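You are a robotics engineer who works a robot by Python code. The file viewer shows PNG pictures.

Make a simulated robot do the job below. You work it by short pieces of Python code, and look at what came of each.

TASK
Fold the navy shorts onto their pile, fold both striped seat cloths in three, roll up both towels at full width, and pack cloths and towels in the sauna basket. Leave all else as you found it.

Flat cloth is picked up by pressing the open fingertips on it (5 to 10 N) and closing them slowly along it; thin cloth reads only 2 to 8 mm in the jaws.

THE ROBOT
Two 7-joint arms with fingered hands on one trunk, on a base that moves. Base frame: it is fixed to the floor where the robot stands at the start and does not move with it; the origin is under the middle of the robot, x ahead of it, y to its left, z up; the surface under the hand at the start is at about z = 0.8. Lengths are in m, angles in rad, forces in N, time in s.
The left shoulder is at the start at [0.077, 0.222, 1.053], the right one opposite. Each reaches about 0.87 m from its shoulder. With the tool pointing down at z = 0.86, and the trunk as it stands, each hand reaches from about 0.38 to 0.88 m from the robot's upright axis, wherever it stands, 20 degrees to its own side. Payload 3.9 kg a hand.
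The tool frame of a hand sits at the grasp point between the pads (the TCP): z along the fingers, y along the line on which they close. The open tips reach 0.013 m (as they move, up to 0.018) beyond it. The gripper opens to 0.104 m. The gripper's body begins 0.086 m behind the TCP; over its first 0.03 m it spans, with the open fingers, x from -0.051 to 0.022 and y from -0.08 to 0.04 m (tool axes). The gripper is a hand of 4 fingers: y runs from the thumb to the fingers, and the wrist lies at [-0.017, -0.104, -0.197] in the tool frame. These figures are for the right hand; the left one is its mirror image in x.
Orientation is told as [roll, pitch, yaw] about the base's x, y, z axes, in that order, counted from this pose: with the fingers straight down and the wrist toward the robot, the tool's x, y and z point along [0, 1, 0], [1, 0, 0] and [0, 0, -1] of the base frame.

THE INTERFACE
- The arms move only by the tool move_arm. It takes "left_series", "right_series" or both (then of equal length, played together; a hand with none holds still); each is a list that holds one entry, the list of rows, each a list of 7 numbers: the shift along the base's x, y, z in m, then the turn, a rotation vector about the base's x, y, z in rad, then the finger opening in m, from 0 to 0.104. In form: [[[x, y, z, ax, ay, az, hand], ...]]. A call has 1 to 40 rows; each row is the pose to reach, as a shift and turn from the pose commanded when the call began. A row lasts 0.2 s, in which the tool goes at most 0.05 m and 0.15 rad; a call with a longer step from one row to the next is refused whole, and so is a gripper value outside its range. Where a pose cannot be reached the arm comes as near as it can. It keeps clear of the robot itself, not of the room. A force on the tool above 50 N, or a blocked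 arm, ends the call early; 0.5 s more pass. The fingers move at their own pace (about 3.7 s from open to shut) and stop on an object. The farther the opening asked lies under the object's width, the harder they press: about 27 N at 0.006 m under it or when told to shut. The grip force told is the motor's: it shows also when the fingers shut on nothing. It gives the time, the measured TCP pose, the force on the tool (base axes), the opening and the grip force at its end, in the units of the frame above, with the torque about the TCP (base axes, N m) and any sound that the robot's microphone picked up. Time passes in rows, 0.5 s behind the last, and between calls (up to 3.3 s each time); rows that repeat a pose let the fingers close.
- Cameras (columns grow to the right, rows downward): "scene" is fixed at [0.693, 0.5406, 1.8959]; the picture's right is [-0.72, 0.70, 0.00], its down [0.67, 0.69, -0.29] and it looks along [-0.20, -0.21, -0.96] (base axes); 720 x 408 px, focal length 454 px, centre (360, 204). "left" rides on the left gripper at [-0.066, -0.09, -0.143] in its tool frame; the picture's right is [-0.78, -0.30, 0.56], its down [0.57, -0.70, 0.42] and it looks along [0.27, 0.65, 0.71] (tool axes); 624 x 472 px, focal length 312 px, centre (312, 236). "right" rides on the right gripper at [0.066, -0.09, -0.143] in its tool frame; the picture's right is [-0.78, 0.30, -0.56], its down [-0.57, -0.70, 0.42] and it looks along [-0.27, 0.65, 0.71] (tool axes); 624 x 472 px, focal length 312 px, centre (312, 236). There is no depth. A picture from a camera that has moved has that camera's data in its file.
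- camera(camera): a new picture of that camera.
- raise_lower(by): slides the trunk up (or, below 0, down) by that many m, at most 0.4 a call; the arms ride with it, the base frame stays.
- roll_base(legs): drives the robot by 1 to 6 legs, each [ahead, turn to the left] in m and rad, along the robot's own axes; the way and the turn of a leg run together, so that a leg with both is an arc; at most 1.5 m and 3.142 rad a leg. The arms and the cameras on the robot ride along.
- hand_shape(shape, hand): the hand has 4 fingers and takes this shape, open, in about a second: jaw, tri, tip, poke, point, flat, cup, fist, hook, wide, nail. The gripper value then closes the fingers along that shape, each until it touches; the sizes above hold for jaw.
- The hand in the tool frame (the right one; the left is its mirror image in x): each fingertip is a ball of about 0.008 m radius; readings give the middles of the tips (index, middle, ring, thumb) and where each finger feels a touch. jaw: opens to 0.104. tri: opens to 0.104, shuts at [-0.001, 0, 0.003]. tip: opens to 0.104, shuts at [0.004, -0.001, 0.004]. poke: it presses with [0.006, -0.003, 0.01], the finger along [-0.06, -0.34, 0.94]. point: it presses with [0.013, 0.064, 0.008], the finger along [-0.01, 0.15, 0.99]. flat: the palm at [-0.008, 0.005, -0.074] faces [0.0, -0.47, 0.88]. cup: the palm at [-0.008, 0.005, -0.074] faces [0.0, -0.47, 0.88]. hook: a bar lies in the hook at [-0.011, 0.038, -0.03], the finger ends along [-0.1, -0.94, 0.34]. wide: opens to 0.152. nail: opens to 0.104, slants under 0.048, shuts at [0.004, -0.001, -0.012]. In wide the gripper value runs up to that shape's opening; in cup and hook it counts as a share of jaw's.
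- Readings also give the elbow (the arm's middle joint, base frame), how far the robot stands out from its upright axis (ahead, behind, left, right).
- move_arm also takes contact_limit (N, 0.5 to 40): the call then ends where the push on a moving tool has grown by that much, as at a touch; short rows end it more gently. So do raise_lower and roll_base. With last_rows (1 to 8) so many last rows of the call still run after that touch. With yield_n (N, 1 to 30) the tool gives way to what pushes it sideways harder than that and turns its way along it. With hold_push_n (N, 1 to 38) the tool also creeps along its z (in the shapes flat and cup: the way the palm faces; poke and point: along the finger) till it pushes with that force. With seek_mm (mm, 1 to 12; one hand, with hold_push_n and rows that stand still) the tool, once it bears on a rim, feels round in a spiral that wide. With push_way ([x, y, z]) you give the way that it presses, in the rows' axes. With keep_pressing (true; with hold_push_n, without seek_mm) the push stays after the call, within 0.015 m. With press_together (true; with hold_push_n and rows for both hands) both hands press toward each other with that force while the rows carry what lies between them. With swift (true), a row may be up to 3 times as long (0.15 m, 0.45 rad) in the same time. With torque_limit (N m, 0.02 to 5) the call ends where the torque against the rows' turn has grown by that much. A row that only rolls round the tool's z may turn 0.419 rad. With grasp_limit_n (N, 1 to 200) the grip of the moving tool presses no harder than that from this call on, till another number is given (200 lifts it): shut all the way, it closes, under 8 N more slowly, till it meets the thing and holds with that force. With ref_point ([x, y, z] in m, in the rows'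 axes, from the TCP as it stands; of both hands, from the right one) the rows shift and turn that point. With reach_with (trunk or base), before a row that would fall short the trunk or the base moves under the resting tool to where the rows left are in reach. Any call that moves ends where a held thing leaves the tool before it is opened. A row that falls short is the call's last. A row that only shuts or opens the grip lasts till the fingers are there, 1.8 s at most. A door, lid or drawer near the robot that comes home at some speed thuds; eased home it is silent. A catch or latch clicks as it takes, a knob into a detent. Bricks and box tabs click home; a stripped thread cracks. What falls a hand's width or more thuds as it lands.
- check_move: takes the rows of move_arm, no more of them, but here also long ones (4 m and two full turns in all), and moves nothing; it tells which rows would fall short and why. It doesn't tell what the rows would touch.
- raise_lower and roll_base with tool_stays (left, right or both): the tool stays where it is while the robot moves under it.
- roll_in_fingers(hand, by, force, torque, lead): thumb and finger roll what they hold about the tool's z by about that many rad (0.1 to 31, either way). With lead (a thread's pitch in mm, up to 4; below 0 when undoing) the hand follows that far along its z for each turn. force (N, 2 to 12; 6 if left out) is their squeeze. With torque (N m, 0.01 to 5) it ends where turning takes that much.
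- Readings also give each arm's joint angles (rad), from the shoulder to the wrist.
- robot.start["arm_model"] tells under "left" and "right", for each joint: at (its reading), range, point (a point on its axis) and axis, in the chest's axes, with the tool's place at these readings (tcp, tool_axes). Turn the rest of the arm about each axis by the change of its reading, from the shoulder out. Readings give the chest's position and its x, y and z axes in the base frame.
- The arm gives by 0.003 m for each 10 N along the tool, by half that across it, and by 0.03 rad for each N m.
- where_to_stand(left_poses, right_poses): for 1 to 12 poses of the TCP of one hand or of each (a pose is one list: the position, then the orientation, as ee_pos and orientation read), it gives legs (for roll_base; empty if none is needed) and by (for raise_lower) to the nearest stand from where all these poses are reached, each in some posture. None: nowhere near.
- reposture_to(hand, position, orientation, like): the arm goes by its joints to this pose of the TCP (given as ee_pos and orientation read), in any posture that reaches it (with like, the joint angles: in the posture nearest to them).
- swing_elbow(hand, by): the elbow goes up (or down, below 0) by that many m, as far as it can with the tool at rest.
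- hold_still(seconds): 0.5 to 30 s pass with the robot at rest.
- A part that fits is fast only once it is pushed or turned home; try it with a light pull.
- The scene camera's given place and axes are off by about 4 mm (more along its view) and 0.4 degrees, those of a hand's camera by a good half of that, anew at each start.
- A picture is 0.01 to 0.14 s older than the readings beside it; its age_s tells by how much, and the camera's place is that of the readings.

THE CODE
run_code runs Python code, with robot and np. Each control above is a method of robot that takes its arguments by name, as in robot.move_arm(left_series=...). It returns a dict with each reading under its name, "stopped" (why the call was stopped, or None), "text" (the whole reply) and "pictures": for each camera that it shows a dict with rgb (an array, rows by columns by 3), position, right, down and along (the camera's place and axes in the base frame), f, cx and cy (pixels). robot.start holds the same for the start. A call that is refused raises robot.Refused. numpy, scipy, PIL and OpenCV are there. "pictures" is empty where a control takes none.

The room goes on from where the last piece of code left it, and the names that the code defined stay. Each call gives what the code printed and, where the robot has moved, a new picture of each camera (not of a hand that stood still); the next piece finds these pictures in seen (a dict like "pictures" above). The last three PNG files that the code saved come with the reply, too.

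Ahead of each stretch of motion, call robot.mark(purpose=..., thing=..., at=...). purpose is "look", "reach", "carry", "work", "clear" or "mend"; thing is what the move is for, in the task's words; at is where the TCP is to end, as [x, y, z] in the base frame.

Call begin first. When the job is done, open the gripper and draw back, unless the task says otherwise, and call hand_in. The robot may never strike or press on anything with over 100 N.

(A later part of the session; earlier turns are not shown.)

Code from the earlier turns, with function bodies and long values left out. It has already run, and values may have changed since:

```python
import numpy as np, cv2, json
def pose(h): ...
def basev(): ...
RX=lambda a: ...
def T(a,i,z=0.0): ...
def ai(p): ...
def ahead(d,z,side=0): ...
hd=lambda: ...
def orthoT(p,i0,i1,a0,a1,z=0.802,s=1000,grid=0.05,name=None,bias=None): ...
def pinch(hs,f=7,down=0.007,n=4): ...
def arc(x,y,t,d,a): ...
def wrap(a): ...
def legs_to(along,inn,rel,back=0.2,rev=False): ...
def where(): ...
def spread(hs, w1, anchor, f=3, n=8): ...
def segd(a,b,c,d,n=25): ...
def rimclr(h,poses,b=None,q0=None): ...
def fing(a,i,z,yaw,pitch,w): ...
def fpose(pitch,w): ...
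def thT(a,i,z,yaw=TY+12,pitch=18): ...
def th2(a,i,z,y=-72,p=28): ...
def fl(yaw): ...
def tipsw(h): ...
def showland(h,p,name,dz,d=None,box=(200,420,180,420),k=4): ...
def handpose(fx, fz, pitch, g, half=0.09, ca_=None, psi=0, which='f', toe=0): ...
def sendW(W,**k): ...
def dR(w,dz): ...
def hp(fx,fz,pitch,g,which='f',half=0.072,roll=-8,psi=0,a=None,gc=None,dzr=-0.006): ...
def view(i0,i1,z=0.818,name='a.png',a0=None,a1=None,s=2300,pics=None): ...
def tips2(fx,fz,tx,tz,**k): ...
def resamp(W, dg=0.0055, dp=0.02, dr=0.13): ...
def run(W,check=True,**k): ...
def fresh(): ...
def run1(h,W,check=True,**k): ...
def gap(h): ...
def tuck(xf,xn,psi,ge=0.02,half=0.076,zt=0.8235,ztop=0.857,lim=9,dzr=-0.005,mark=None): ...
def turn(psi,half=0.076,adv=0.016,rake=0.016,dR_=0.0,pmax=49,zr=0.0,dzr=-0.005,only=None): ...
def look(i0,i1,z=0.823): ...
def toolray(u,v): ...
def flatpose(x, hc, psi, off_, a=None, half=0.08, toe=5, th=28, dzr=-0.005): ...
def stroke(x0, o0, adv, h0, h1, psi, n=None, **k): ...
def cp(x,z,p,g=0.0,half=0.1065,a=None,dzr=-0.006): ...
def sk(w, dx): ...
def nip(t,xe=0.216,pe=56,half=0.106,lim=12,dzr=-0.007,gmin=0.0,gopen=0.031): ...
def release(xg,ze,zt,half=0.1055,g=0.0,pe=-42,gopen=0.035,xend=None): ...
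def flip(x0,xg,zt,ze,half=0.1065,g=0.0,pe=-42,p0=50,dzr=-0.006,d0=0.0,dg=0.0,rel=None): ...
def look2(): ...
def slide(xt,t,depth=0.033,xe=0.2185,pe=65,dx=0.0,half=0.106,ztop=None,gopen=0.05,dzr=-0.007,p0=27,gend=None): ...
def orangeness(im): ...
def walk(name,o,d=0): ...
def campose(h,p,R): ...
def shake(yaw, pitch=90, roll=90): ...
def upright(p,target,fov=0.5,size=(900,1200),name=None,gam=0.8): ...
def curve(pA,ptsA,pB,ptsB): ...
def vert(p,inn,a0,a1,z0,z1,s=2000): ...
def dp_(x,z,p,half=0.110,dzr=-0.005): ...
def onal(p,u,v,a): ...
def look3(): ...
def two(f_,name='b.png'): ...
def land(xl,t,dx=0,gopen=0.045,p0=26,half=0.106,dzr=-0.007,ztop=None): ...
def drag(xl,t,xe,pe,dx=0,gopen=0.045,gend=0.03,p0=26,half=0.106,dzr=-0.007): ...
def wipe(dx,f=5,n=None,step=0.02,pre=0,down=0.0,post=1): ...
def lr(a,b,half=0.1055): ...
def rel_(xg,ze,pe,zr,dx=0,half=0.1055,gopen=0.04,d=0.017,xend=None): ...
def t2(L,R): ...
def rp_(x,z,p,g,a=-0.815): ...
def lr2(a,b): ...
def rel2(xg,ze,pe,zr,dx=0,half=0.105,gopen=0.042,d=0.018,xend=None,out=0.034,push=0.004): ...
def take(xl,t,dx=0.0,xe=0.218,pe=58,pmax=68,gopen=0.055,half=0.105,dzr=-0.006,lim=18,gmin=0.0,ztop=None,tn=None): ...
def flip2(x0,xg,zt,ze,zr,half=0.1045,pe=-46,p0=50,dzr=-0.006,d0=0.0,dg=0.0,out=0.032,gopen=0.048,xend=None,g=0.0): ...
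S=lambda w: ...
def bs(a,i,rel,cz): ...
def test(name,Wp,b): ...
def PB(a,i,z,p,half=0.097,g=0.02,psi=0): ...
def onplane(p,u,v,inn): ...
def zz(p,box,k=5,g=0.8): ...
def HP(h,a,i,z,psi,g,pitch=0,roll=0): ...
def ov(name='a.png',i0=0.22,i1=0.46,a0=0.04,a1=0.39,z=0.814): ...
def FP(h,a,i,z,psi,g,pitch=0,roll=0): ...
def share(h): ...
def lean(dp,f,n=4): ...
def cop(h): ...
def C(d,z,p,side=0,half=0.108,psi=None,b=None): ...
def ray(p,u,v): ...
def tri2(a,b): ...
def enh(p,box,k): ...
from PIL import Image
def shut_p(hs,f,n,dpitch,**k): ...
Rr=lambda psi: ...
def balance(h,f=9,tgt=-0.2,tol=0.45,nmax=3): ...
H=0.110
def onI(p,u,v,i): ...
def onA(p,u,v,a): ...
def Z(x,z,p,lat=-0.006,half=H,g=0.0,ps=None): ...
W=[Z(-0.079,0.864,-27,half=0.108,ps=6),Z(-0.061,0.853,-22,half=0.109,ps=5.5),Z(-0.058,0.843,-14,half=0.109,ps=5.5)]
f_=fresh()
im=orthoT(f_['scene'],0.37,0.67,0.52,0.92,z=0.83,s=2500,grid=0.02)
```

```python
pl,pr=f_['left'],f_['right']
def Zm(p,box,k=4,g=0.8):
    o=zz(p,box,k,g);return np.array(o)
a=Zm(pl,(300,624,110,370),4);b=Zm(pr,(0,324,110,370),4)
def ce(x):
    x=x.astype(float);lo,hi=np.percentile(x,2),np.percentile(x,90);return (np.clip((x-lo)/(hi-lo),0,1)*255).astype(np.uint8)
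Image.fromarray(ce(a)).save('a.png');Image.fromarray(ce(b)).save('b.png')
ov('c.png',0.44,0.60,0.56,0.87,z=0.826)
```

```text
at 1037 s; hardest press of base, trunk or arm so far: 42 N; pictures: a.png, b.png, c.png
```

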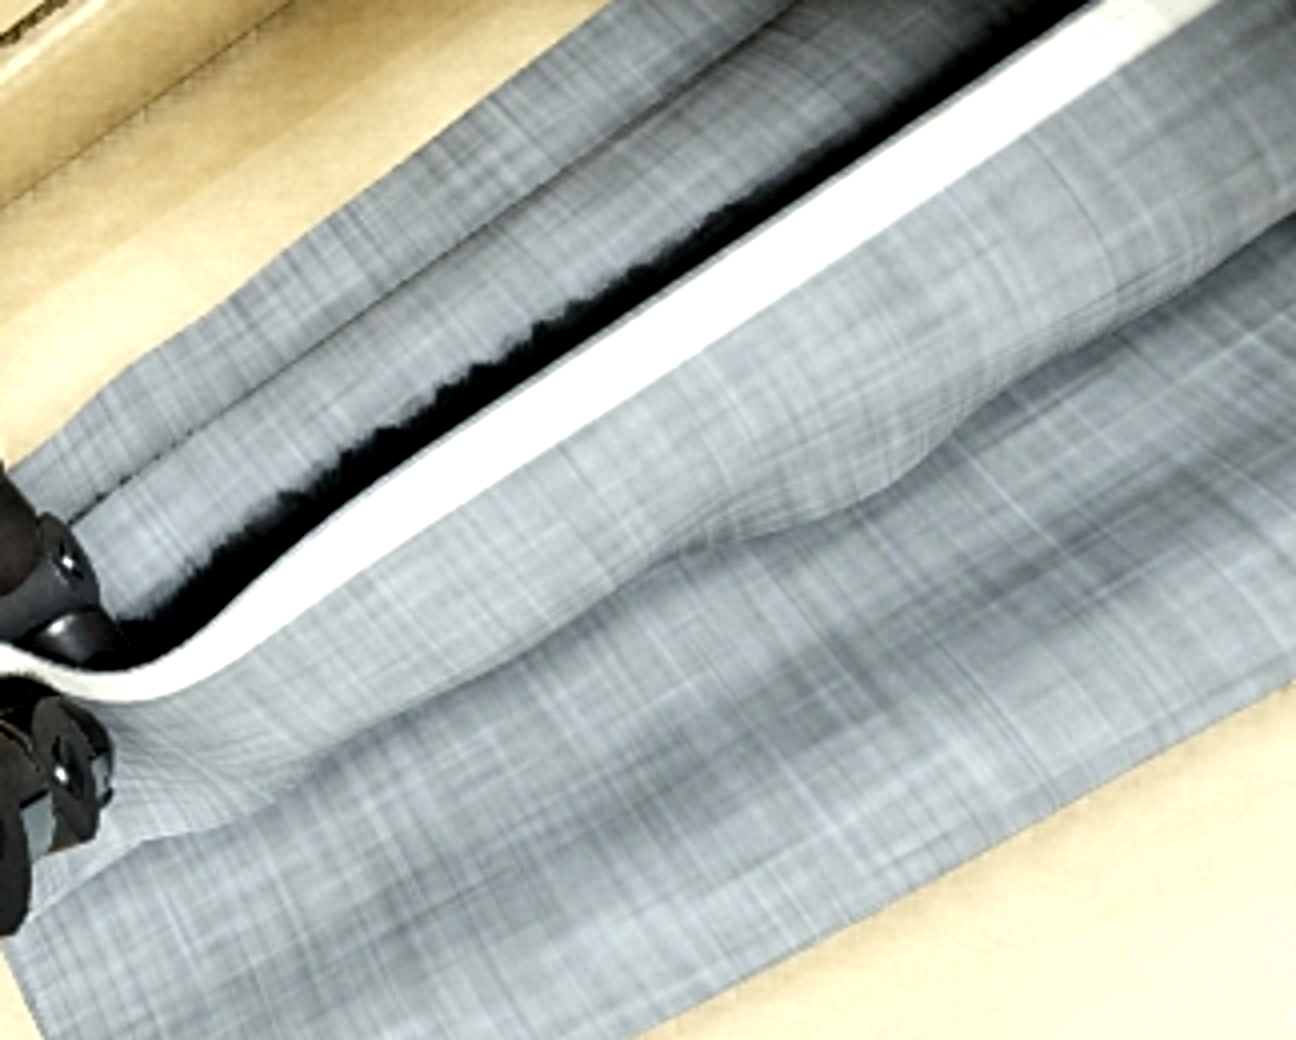

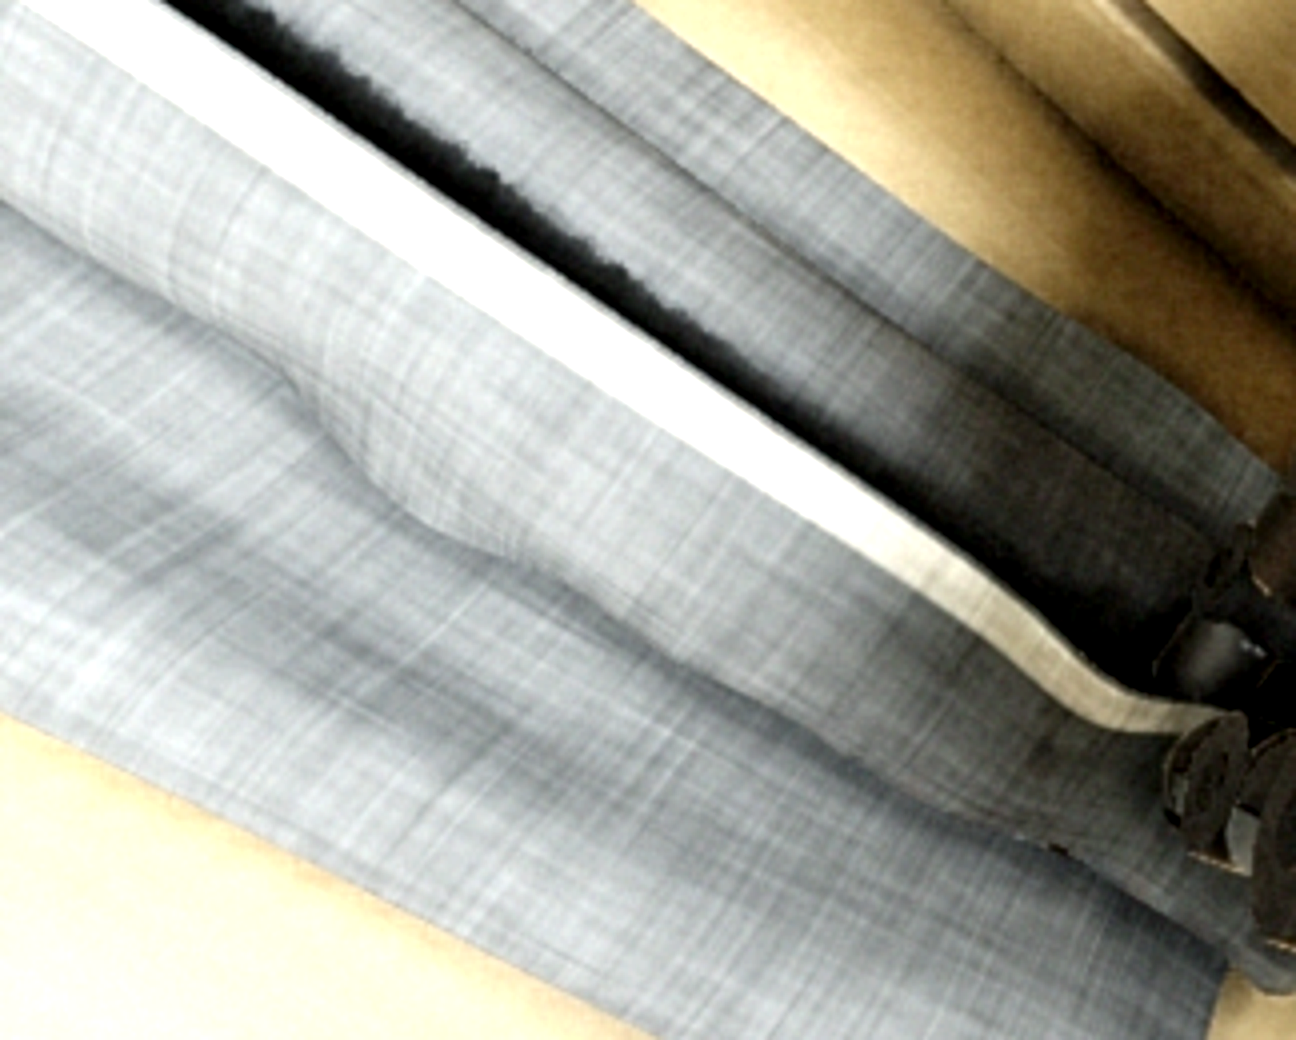

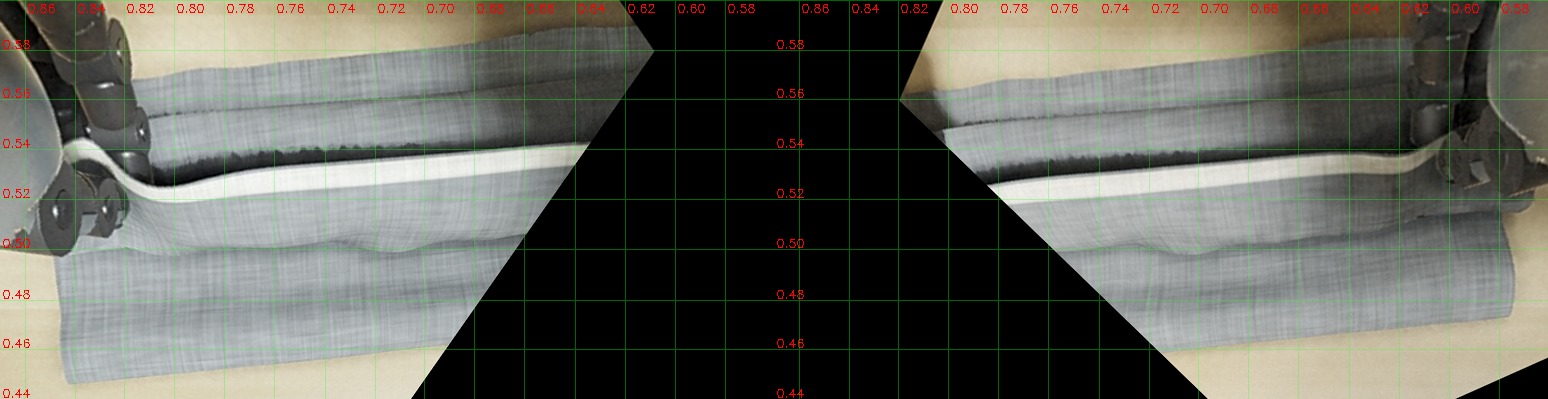

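```python
import types,linecache
fn=[n for n,v in globals().items() if isinstance(v,types.FunctionType)]
print(fn)
ks=[k for k in linecache.cache.keys() if not k.startswith('/')]
print(len(ks),ks[:5],ks[-5:])
```

```text
['ray', 'bp', 'pj', 'ortho', 'tri', 'S', 'Rr', 'crop', 'least_squares', 'Rof', 'rpyof', 'fk', 'Rz', 'Rax', 'ori', 'pose', 'upd', 'rows_of', 'chk', 'inrobot', 'fkj', 'ik', 'tochest', 'follow', 'segd', 'clear', 'foldp', 'dz', 'short', 'plan', 'send', 'go', 'press', 'shut', 'mirror', 'foldw', 'basev', 'RX', 'snap', 'opn', 'at_tip', 'thumb', 'overlay', 'box', 'survey', 'PY', 'pile', 'T', 'ai', 'pair', 'go2', 'ahead', 'hd', 'orthoT', 'pinch', 'hp', 'arc', 'wrap', 'legs_to', 'where', 'spread', 'rimclr', 'fing', 'enh', 'fpose', 'thT', 'th2', 'f', 'fl', 'tipsw', 'showland', 'handpose', 'sendW', 'dR', 'view', 'tips2', 'resamp', 'run', 'fresh', 'run1', 'gap', 'tuck', 'turn', 'look', 'toolray', 'flatpose', 'stroke', 'cp', 'sk', 'slide', 'nip', 'flip', 'release', 'look2', 'orangeness', 'walk', 'campose', 'shake', 'upright', 'curve', 'vert', 'dp_', 'onal', 'look3', 'two', 'land', 'drag', 'wipe', 'lr', 'rel_', 't2', 'rp_', 'lr2', 'rel2', 'take', 'flip2', 'bs', 'test', 'PB', 'onplane', 'zz', 'HP', 'ov', 'FP', 'share', 'lean', 'cop', 'C', 'tri2', 'shut_p', 'balance', 'onI', 'onA', 'Z', 'Zm', 'ce']
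342 ['code0', 'code1', 'code2', 'code3', 'code4'] ['code337', 'code338', 'code339', 'code340', 'code341']
at 1037 s; hardest press of base, trunk or arm so far: 42 N; pictures: none, as the robot has not moved
```

```python
W=[Z(-0.055,0.90,-5,ps=5),PB(0.712,0.50,1.0,0,H,0.0,3),PB(0.71,0.465,1.10,6,H,0.0,0),PB(0.71,0.445,1.162,10,H,0.0,0)]
W2=[PB(0.71,0.436,1.146,10,H,0.0,0),PB(0.71,0.462,1.131,10,H,0.0,0),PB(0.71,0.489,1.116,8,H,0.0,0),PB(0.71,0.547,1.057,5,H,0.0,0)]
test('z',W+W2,basev())
robot.mark(purpose='mend',thing='grey striped seat cloth (lift to lay it anew)',at=[float(x) for x in T(0.71,0.445,1.162)])
run(W,dp=0.022)
print(ai(pose('left')[0]),ai(pose('right')[0]))
f_=fresh()
two(f_,'a.png')
```

```text
z
   l e0.000 m0.06 rim0.23 elb[0.75, 0.19, 1.35] d0.57 | e0.000 m0.15 rim0.31 elb[0.8, 0.11, 1.41] d0.51 | e0.000 m0.06 rim0.38 elb[0.81, 0.04, 1.46] d0.46 | e0.000 m0.06 rim0.42 elb[0.82, -0.02, 1.46] d0.44 | e0.000 m0.06 rim0.41 elb[0.82, -0.03, 1.46] d0.43 | e0.000 m0.10 rim0.40 elb[0.82, 0.01, 1.46] d0.45 | e0.000 m0.11 rim0.39 elb[0.81, 0.05, 1.46] d0.48 | e0.000 m0.28 rim0.35 elb[0.79, 0.12, 1.42] d0.54
   r e0.000 m0.65 rim0.19 elb[0.24, 0.36, 1.14] d0.56 | e0.000 m0.36 rim0.27 elb[0.23, 0.37, 1.16] d0.51 | e0.000 m0.06 rim0.33 elb[0.25, 0.38, 1.18] d0.47 | e0.000 m0.06 rim0.40 elb[0.25, 0.41, 1.29] d0.45 | e0.000 m0.06 rim0.39 elb[0.25, 0.41, 1.28] d0.45 | e0.000 m0.14 rim0.38 elb[0.24, 0.41, 1.28] d0.46 | e0.000 m0.22 rim0.37 elb[0.24, 0.41, 1.27] d0.48 | e0.000 m0.43 rim0.33 elb[0.23, 0.41, 1.25] d0.52
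t 1041.0 stopped: None base [0.0191, 0.334, 0.228] chest z 1.2918
  left [0.5675, 0.7409, 1.1613] [ -0. -10.  -9.] F [0.0, -0.9, -0.4] w 0.0078 g 26.9
  right [0.5333, 0.5237, 1.1564] [  0. -10.  -9.] F [0.3, 1.3, -0.6] w 0.0053 g 27.3
[0.821 0.445 1.161] [0.601 0.445 1.156]
at 1042 s; hardest press of base, trunk or arm so far: 42 N; pictures: scene, right, left, a.png
```

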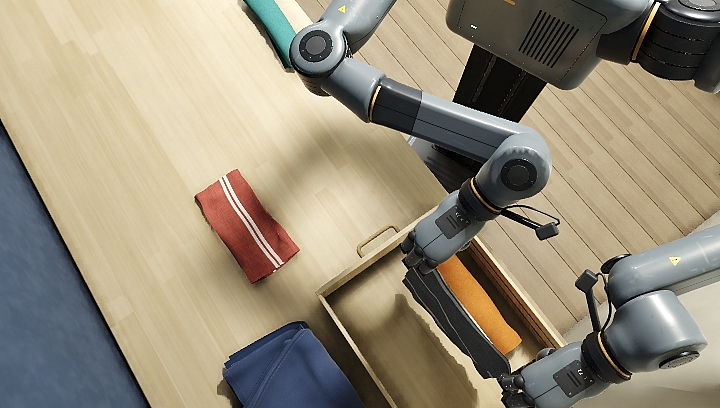

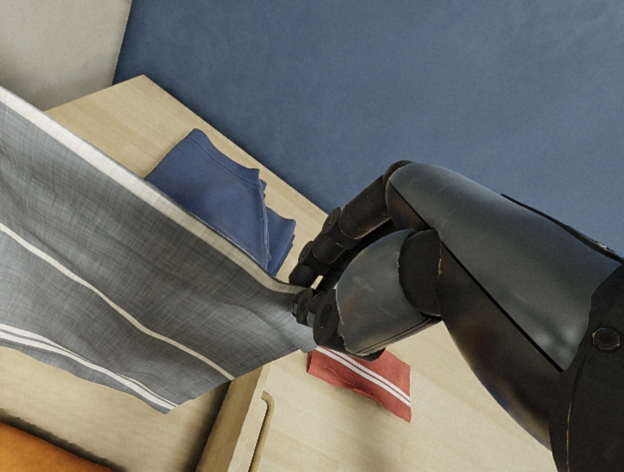

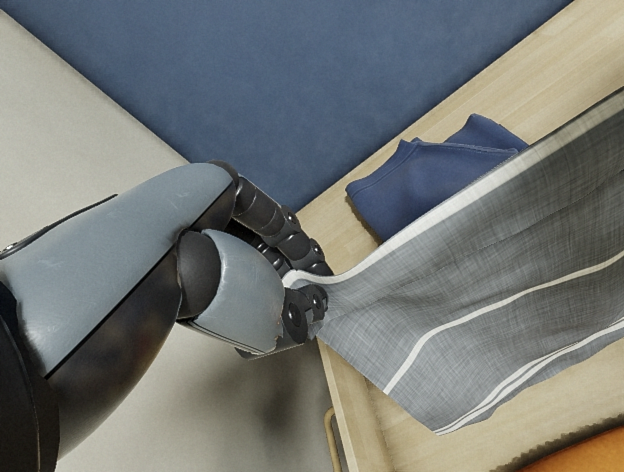

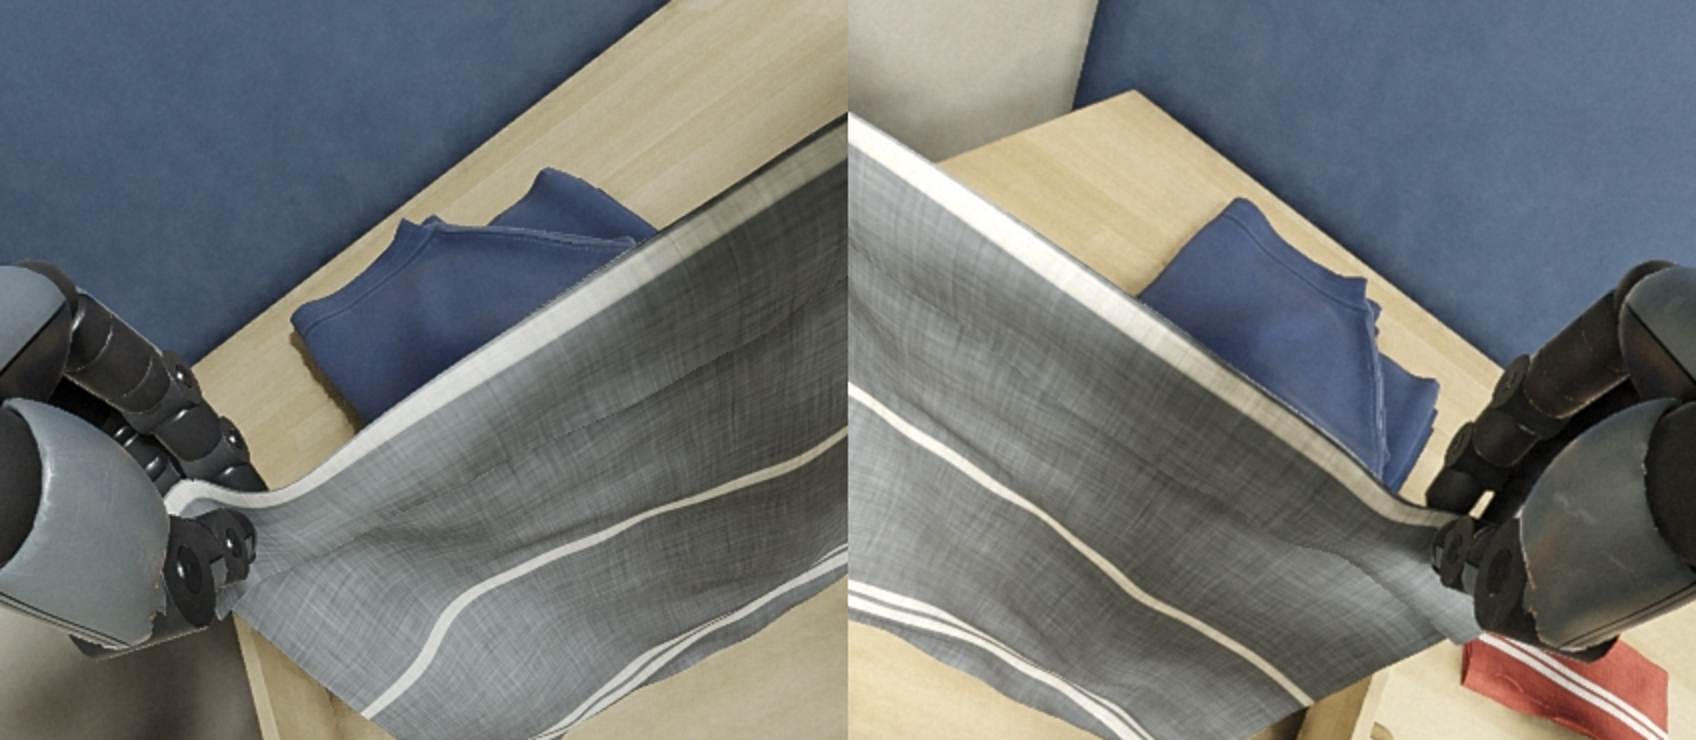

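```python
robot.mark(purpose='work',thing='grey striped seat cloth (lay first third in the basket)',at=[float(x) for x in T(0.71,0.552,1.057)])
W2=[PB(0.71,0.430,1.148,12,H,0.0,0),PB(0.71,0.444,1.137,12,H,0.0,0),PB(0.71,0.472,1.128,10,H,0.0,0),PB(0.71,0.497,1.113,8,H,0.0,0),PB(0.71,0.552,1.057,5,H,0.0,0)]
run(W2,dp=0.012)
print(ai(pose('left')[0]),ai(pose('right')[0]))
f_=fresh()
im=orthoT(f_['scene'],0.37,0.67,0.52,0.92,z=0.82,s=2500,grid=0.02)
Image.fromarray(((im/255.)**0.65*255).astype(np.uint8)).save('b.png')
ov('a.png',0.38,0.62,0.52,0.90,z=0.818)
```

```text
t 1046.6 stopped: None base [0.0191, 0.334, 0.228] chest z 1.2923
  left [0.6727, 0.7233, 1.0581] [ 0. -5. -9.] F [-0.2, -0.7, -0.2] w 0.0078 g 27.3
  right [0.6384, 0.5064, 1.0506] [-0. -5. -9.] F [0.2, 1.0, -0.6] w 0.0053 g 26.6
[0.82  0.552 1.058] [0.6   0.552 1.051]
at 1047 s; hardest press of base, trunk or arm so far: 42 N; pictures: scene, right, left, b.png, a.png
```

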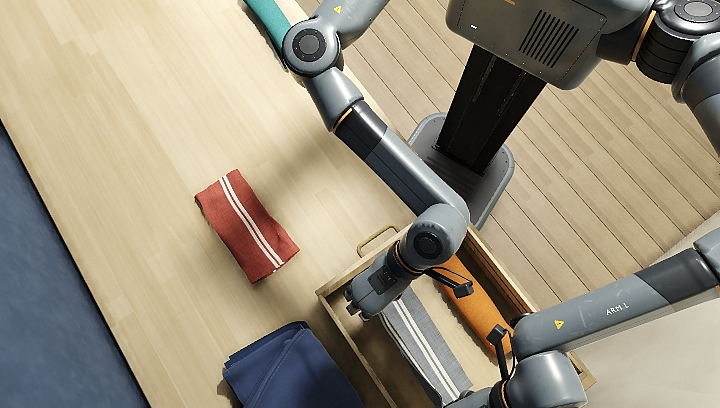

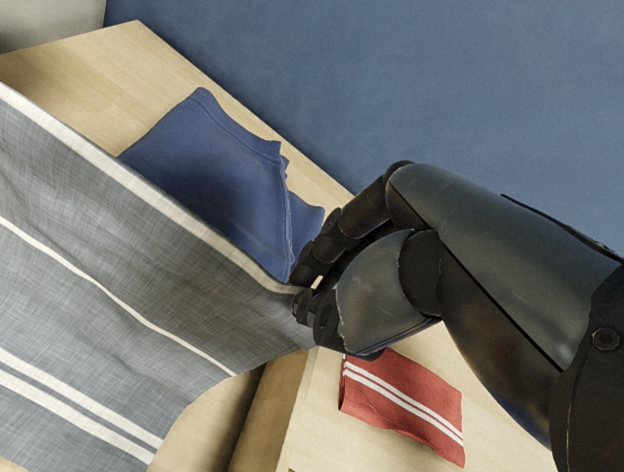

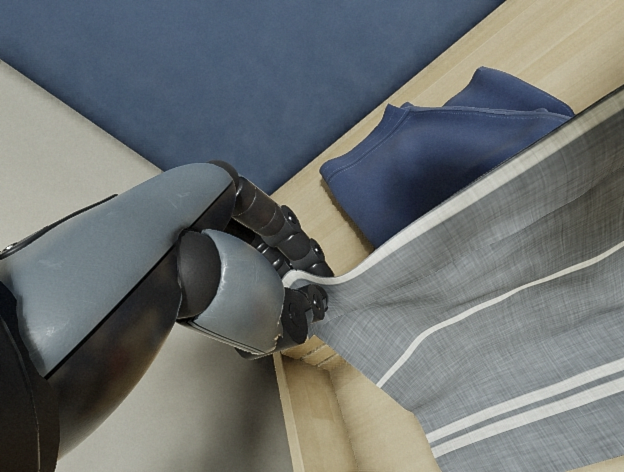

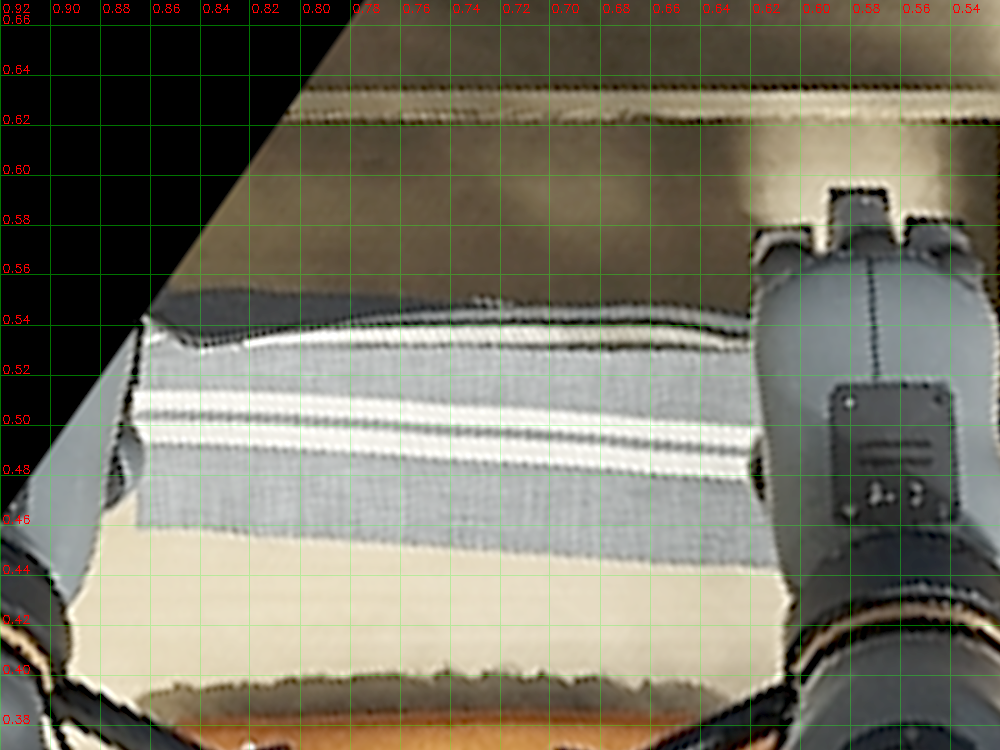

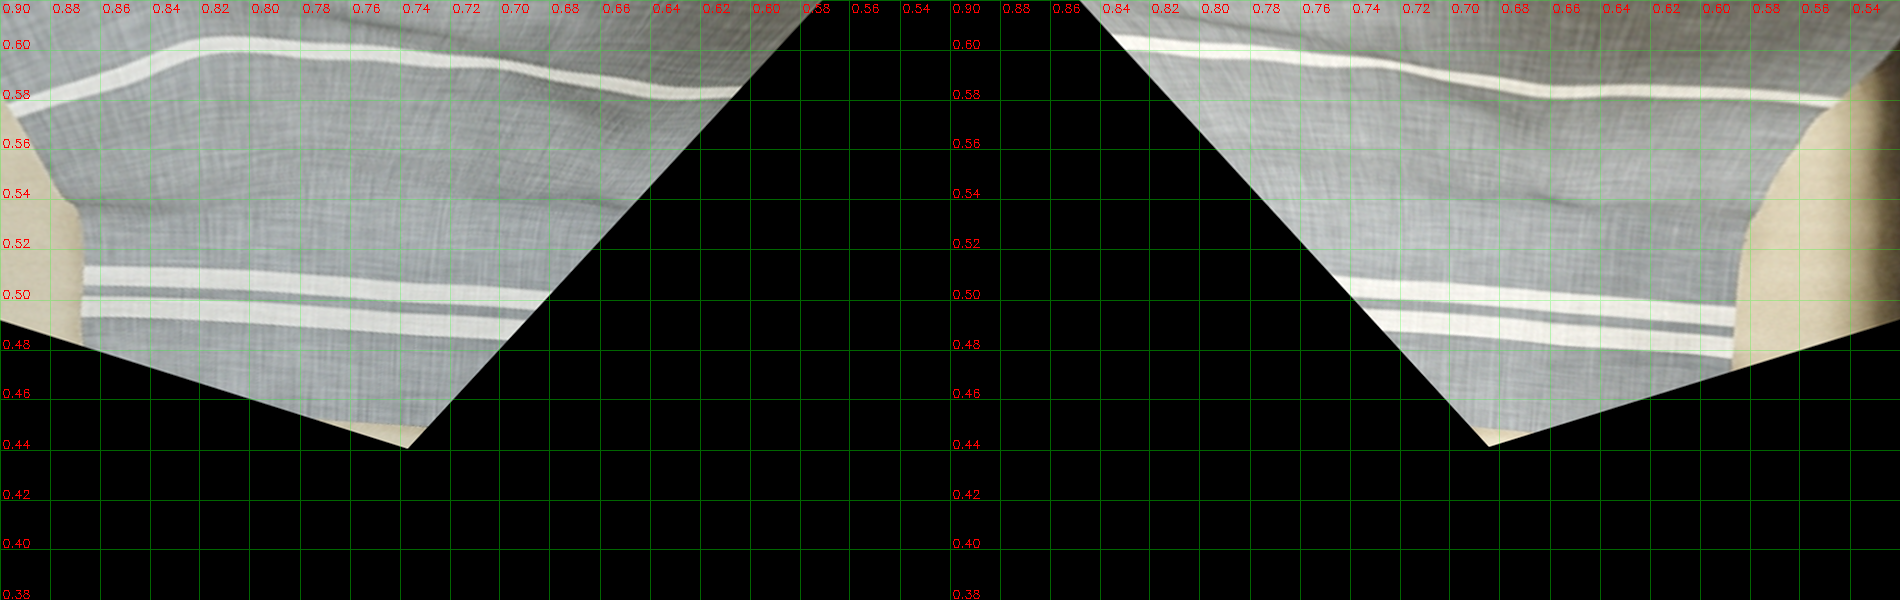

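```python
E0=np.array([0.730,0.450]);PS=-3.5
robot.mark(purpose='work',thing='grey striped seat cloth (fold: middle third)',at=[float(x) for x in T(0.722,0.486,0.94)])
W=[Z(0.1245,1.025,4),Z(0.036,0.9395,0)]
test('z',W+[Z(-0.004,0.90,0),Z(0.06,0.838,-15)],basev())
run(W,dp=0.012)
print(ai(pose('left')[0]),ai(pose('right')[0]))
f_=fresh()
im=orthoT(f_['scene'],0.37,0.67,0.52,0.92,z=0.825,s=2500,grid=0.02)
Image.fromarray(((im/255.)**0.65*255).astype(np.uint8)).save('b.png')
ov('c.png',0.38,0.64,0.52,0.90,z=0.823)
```

```text
z
   l e0.000 m0.66 rim0.32 elb[0.8, 0.14, 1.35] d0.58 | e0.000 m0.31 rim0.24 elb[0.81, 0.12, 1.36] d0.54 | e0.000 m0.56 rim0.20 elb[0.84, 0.07, 1.31] d0.52 | e0.000 m0.72 rim0.17 elb[0.75, 0.18, 1.24] d0.63
   r e0.000 m0.48 rim0.30 elb[0.25, 0.4, 1.24] d0.55 | e0.000 m0.45 rim0.23 elb[0.26, 0.38, 1.19] d0.53 | e0.000 m0.45 rim0.19 elb[0.26, 0.37, 1.17] d0.53 | e0.000 m0.58 rim0.16 elb[0.28, 0.36, 1.16] d0.60
t 1050.4 stopped: None base [0.0191, 0.334, 0.228] chest z 1.2932
  left [0.616, 0.7447, 0.9399] [ -0.   0. -12.] F [0.0, -0.7, -0.1] w 0.0078 g 27.1
  right [0.568, 0.5304, 0.9333] [  0.   0. -13.] F [-0.1, 0.7, -0.8] w 0.0053 g 26.5
[0.832 0.492 0.94 ] [0.613 0.478 0.933]
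at 1051 s; hardest press of base, trunk or arm so far: 42 N; pictures: scene, right, left, b.png, c.png
```

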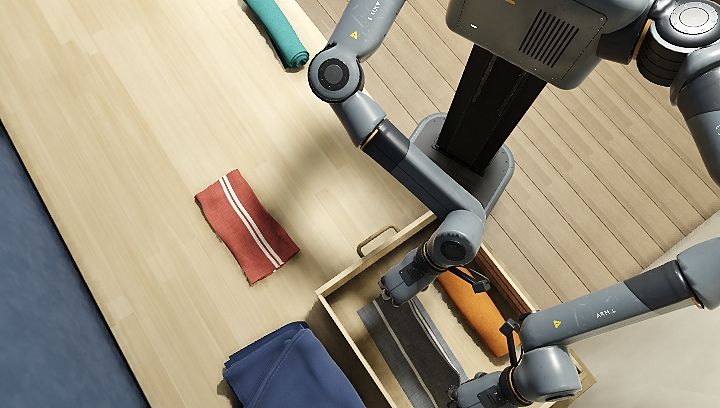

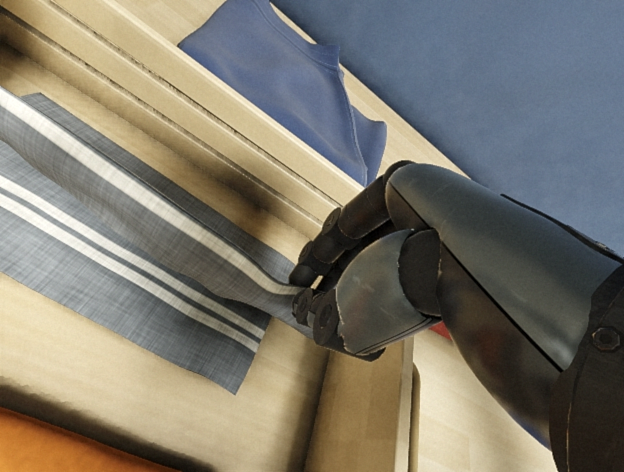

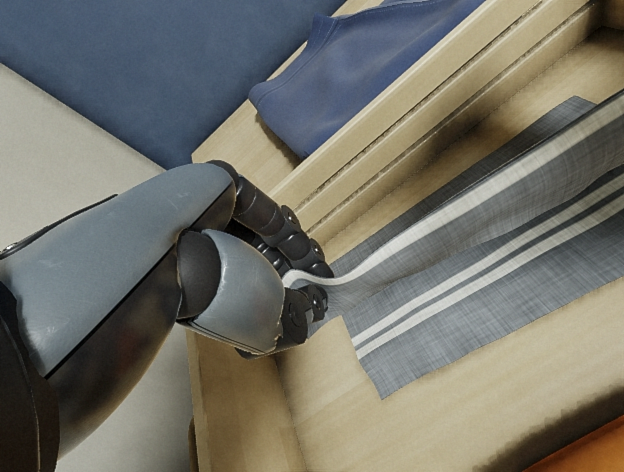

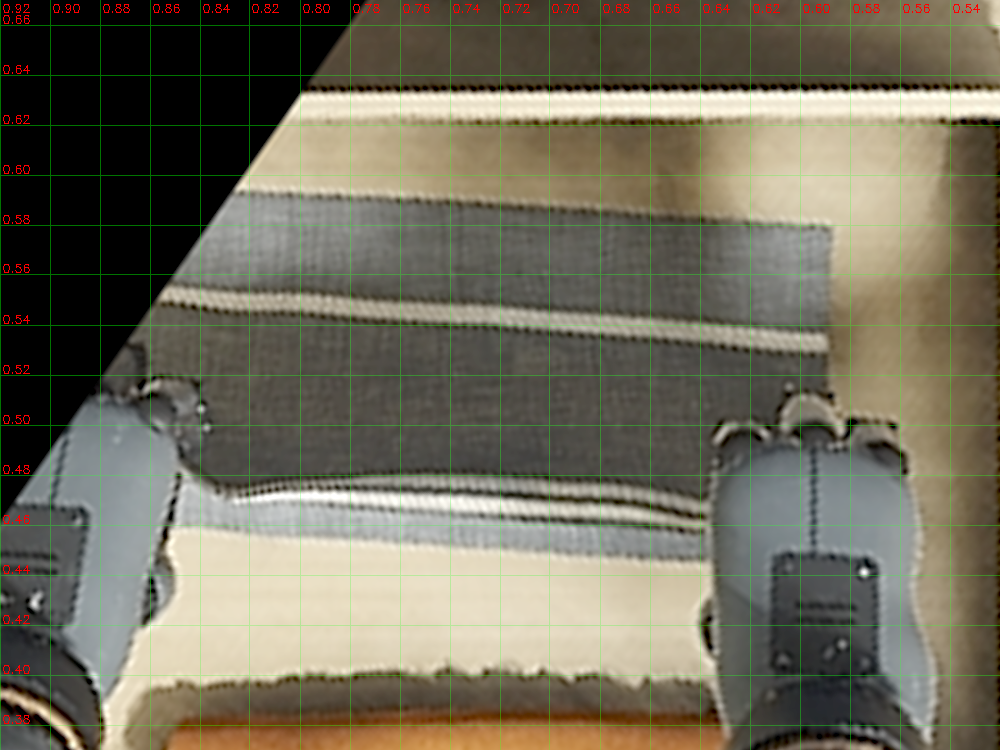

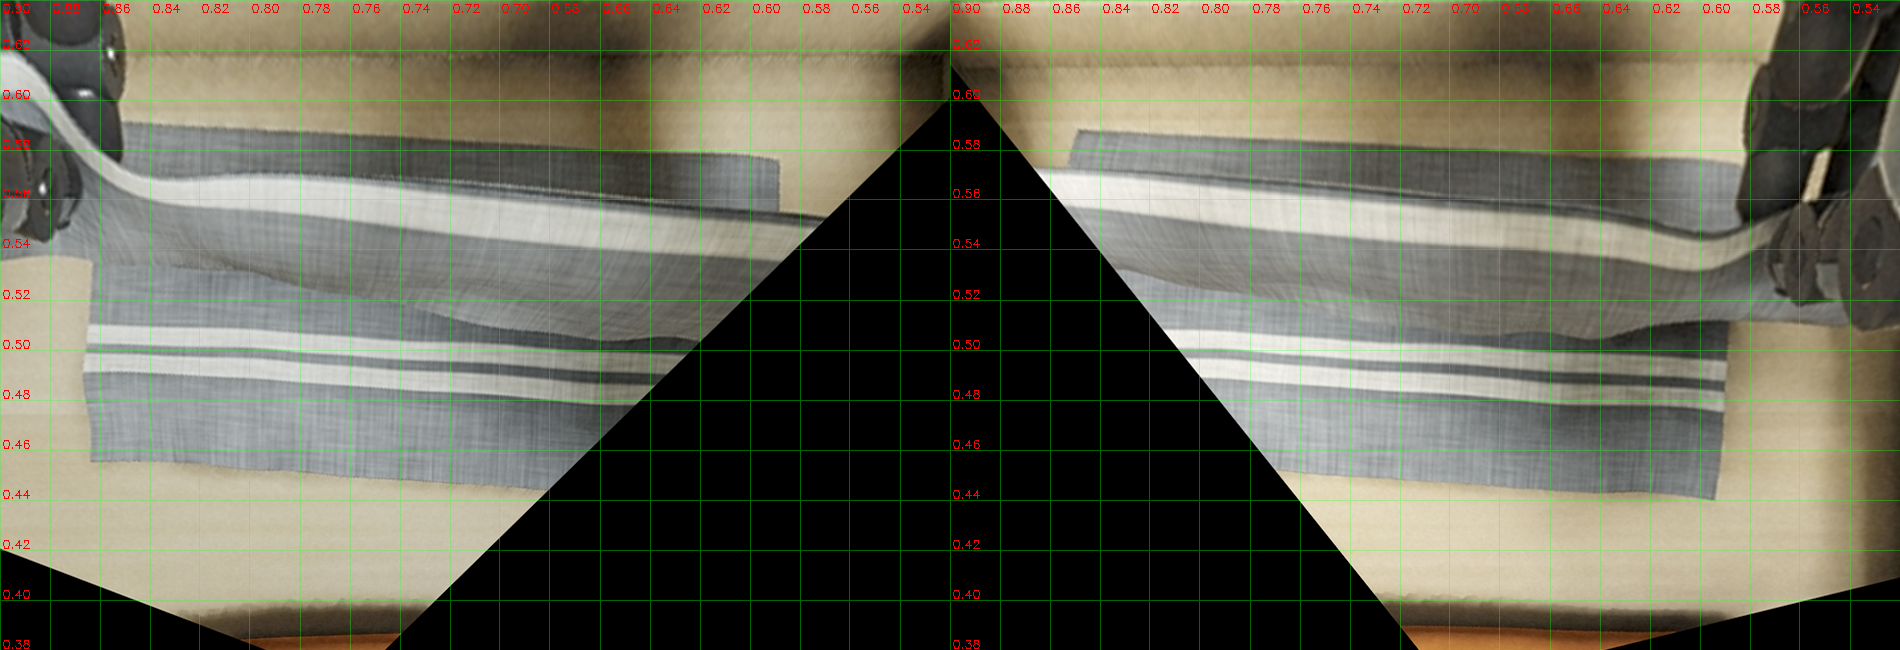

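```python
W=[Z(0.052,0.972,0),Z(0.075,1.004,0),Z(0.012,0.9395,0)]
run(W,dp=0.013)
print(ai(pose('left')[0]),ai(pose('right')[0]))
f_=fresh()
im=orthoT(f_['scene'],0.37,0.67,0.52,0.92,z=0.825,s=2500,grid=0.02)
Image.fromarray(((im/255.)**0.65*255).astype(np.uint8)).save('b.png')
ov('c.png',0.38,0.64,0.52,0.90,z=0.823)
```

```text
t 1053.6 stopped: None base [0.0191, 0.334, 0.228] chest z 1.293
  left [0.593, 0.7504, 0.9399] [  0.  -0. -12.] F [-0.2, -0.6, 0.0] w 0.0078 g 27.0
  right [0.5459, 0.5354, 0.9337] [ -0.  -0. -13.] F [0.2, 0.6, -0.4] w 0.0053 g 26.7
[0.834 0.469 0.94 ] [0.614 0.456 0.934]
at 1054 s; hardest press of base, trunk or arm so far: 42 N; pictures: scene, right, left, b.png, c.png
```

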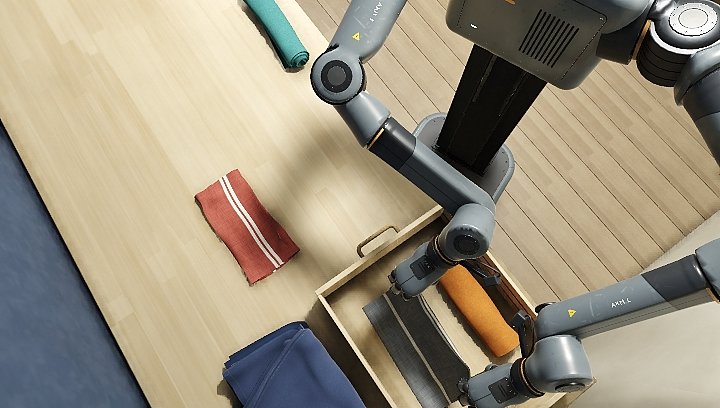

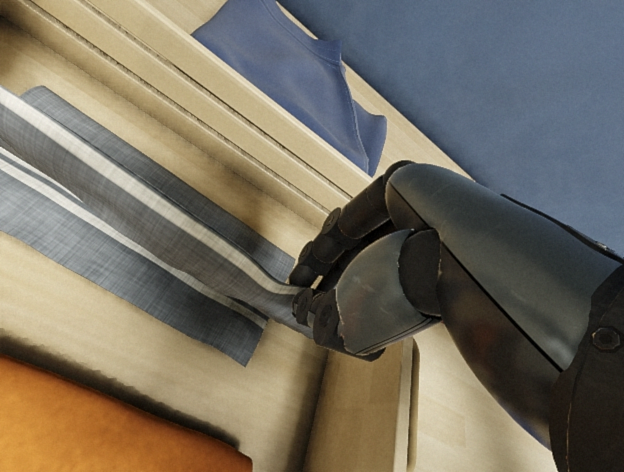

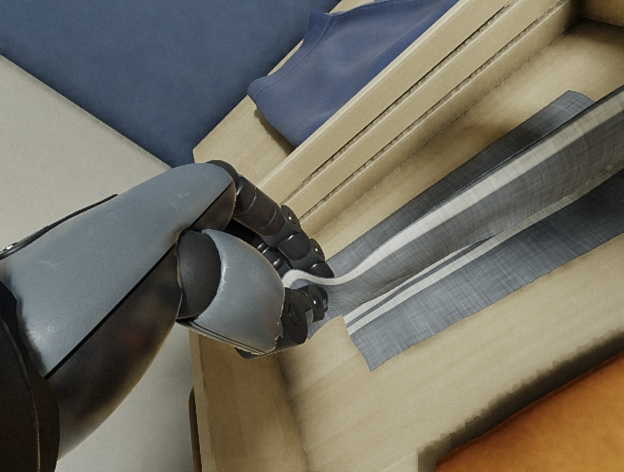

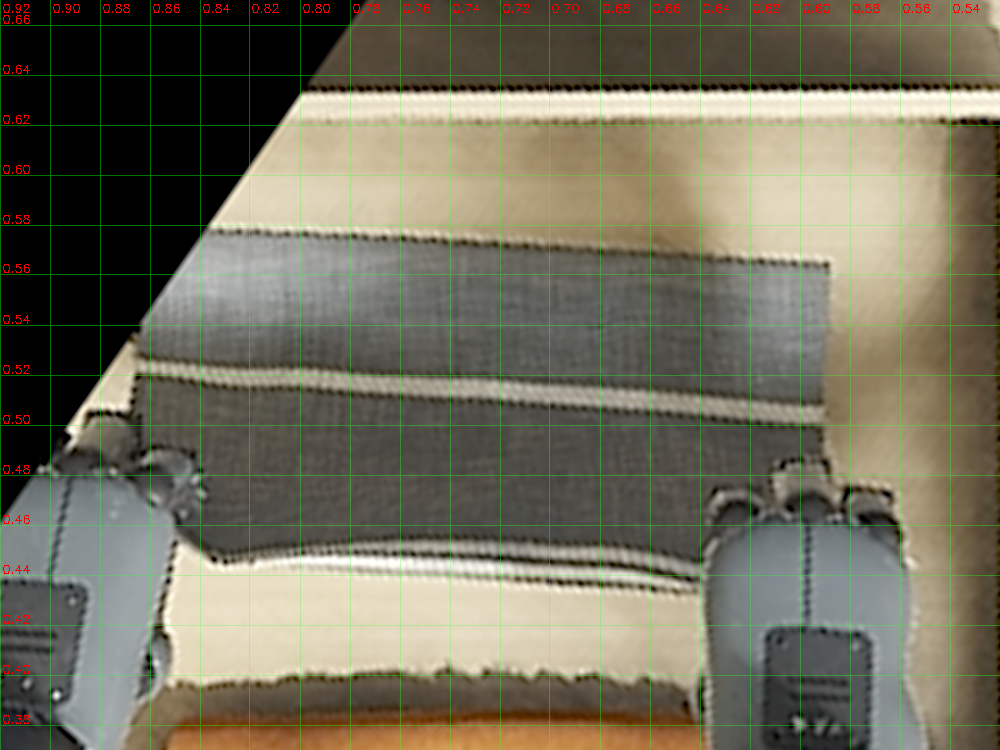

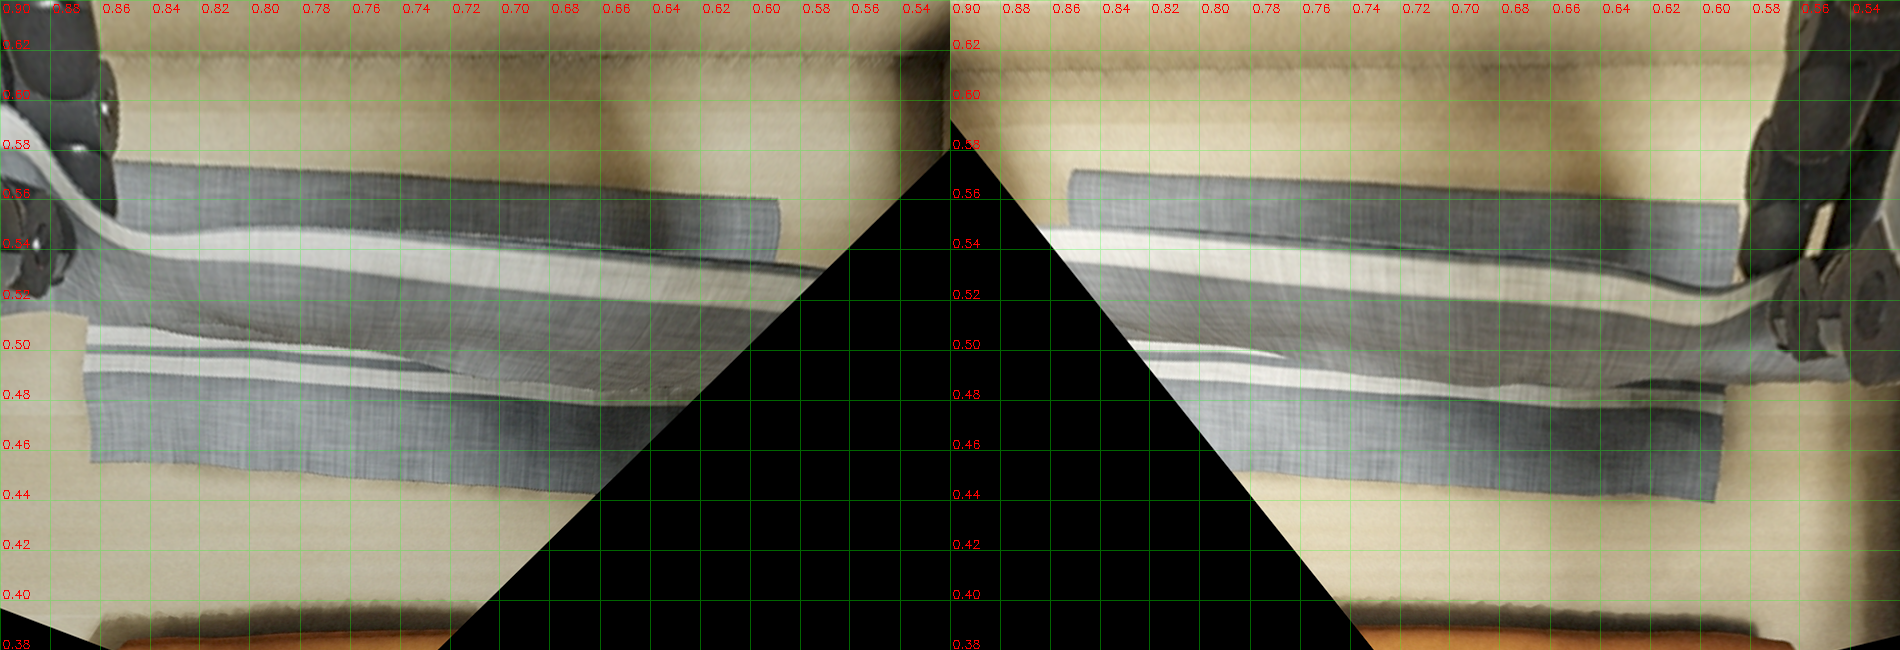

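```python
robot.mark(purpose='work',thing='grey striped seat cloth (fold: last third)',at=[float(x) for x in T(0.721,0.492,0.852)])
W=[Z(-0.020,0.902,0),Z(-0.014,0.886,-2),Z(0.018,0.869,-7),Z(0.042,0.853,-12)]
run(W,dp=0.009)
print(ai(pose('left')[0]),ai(pose('right')[0]))
f_=fresh()
im=orthoT(f_['scene'],0.37,0.67,0.52,0.92,z=0.825,s=2500,grid=0.02)
Image.fromarray(((im/255.)**0.65*255).astype(np.uint8)).save('b.png')
ov('c.png',0.38,0.62,0.54,0.90,z=0.823)
two(f_,'a.png')
```

```text
t 1057.3 stopped: None base [0.0191, 0.334, 0.228] chest z 1.2922
  left [0.6217, 0.7431, 0.8518] [  0.  12. -13.] F [0.0, -0.2, 0.6] w 0.0078 g 27.0
  right [0.5745, 0.5283, 0.8467] [  0.  12. -12.] F [0.6, 0.8, -0.6] w 0.0053 g 27.6
[0.831 0.498 0.852] [0.612 0.485 0.847]
at 1057 s; hardest press of base, trunk or arm so far: 42 N; pictures: scene, right, left, b.png, c.png, a.png
```

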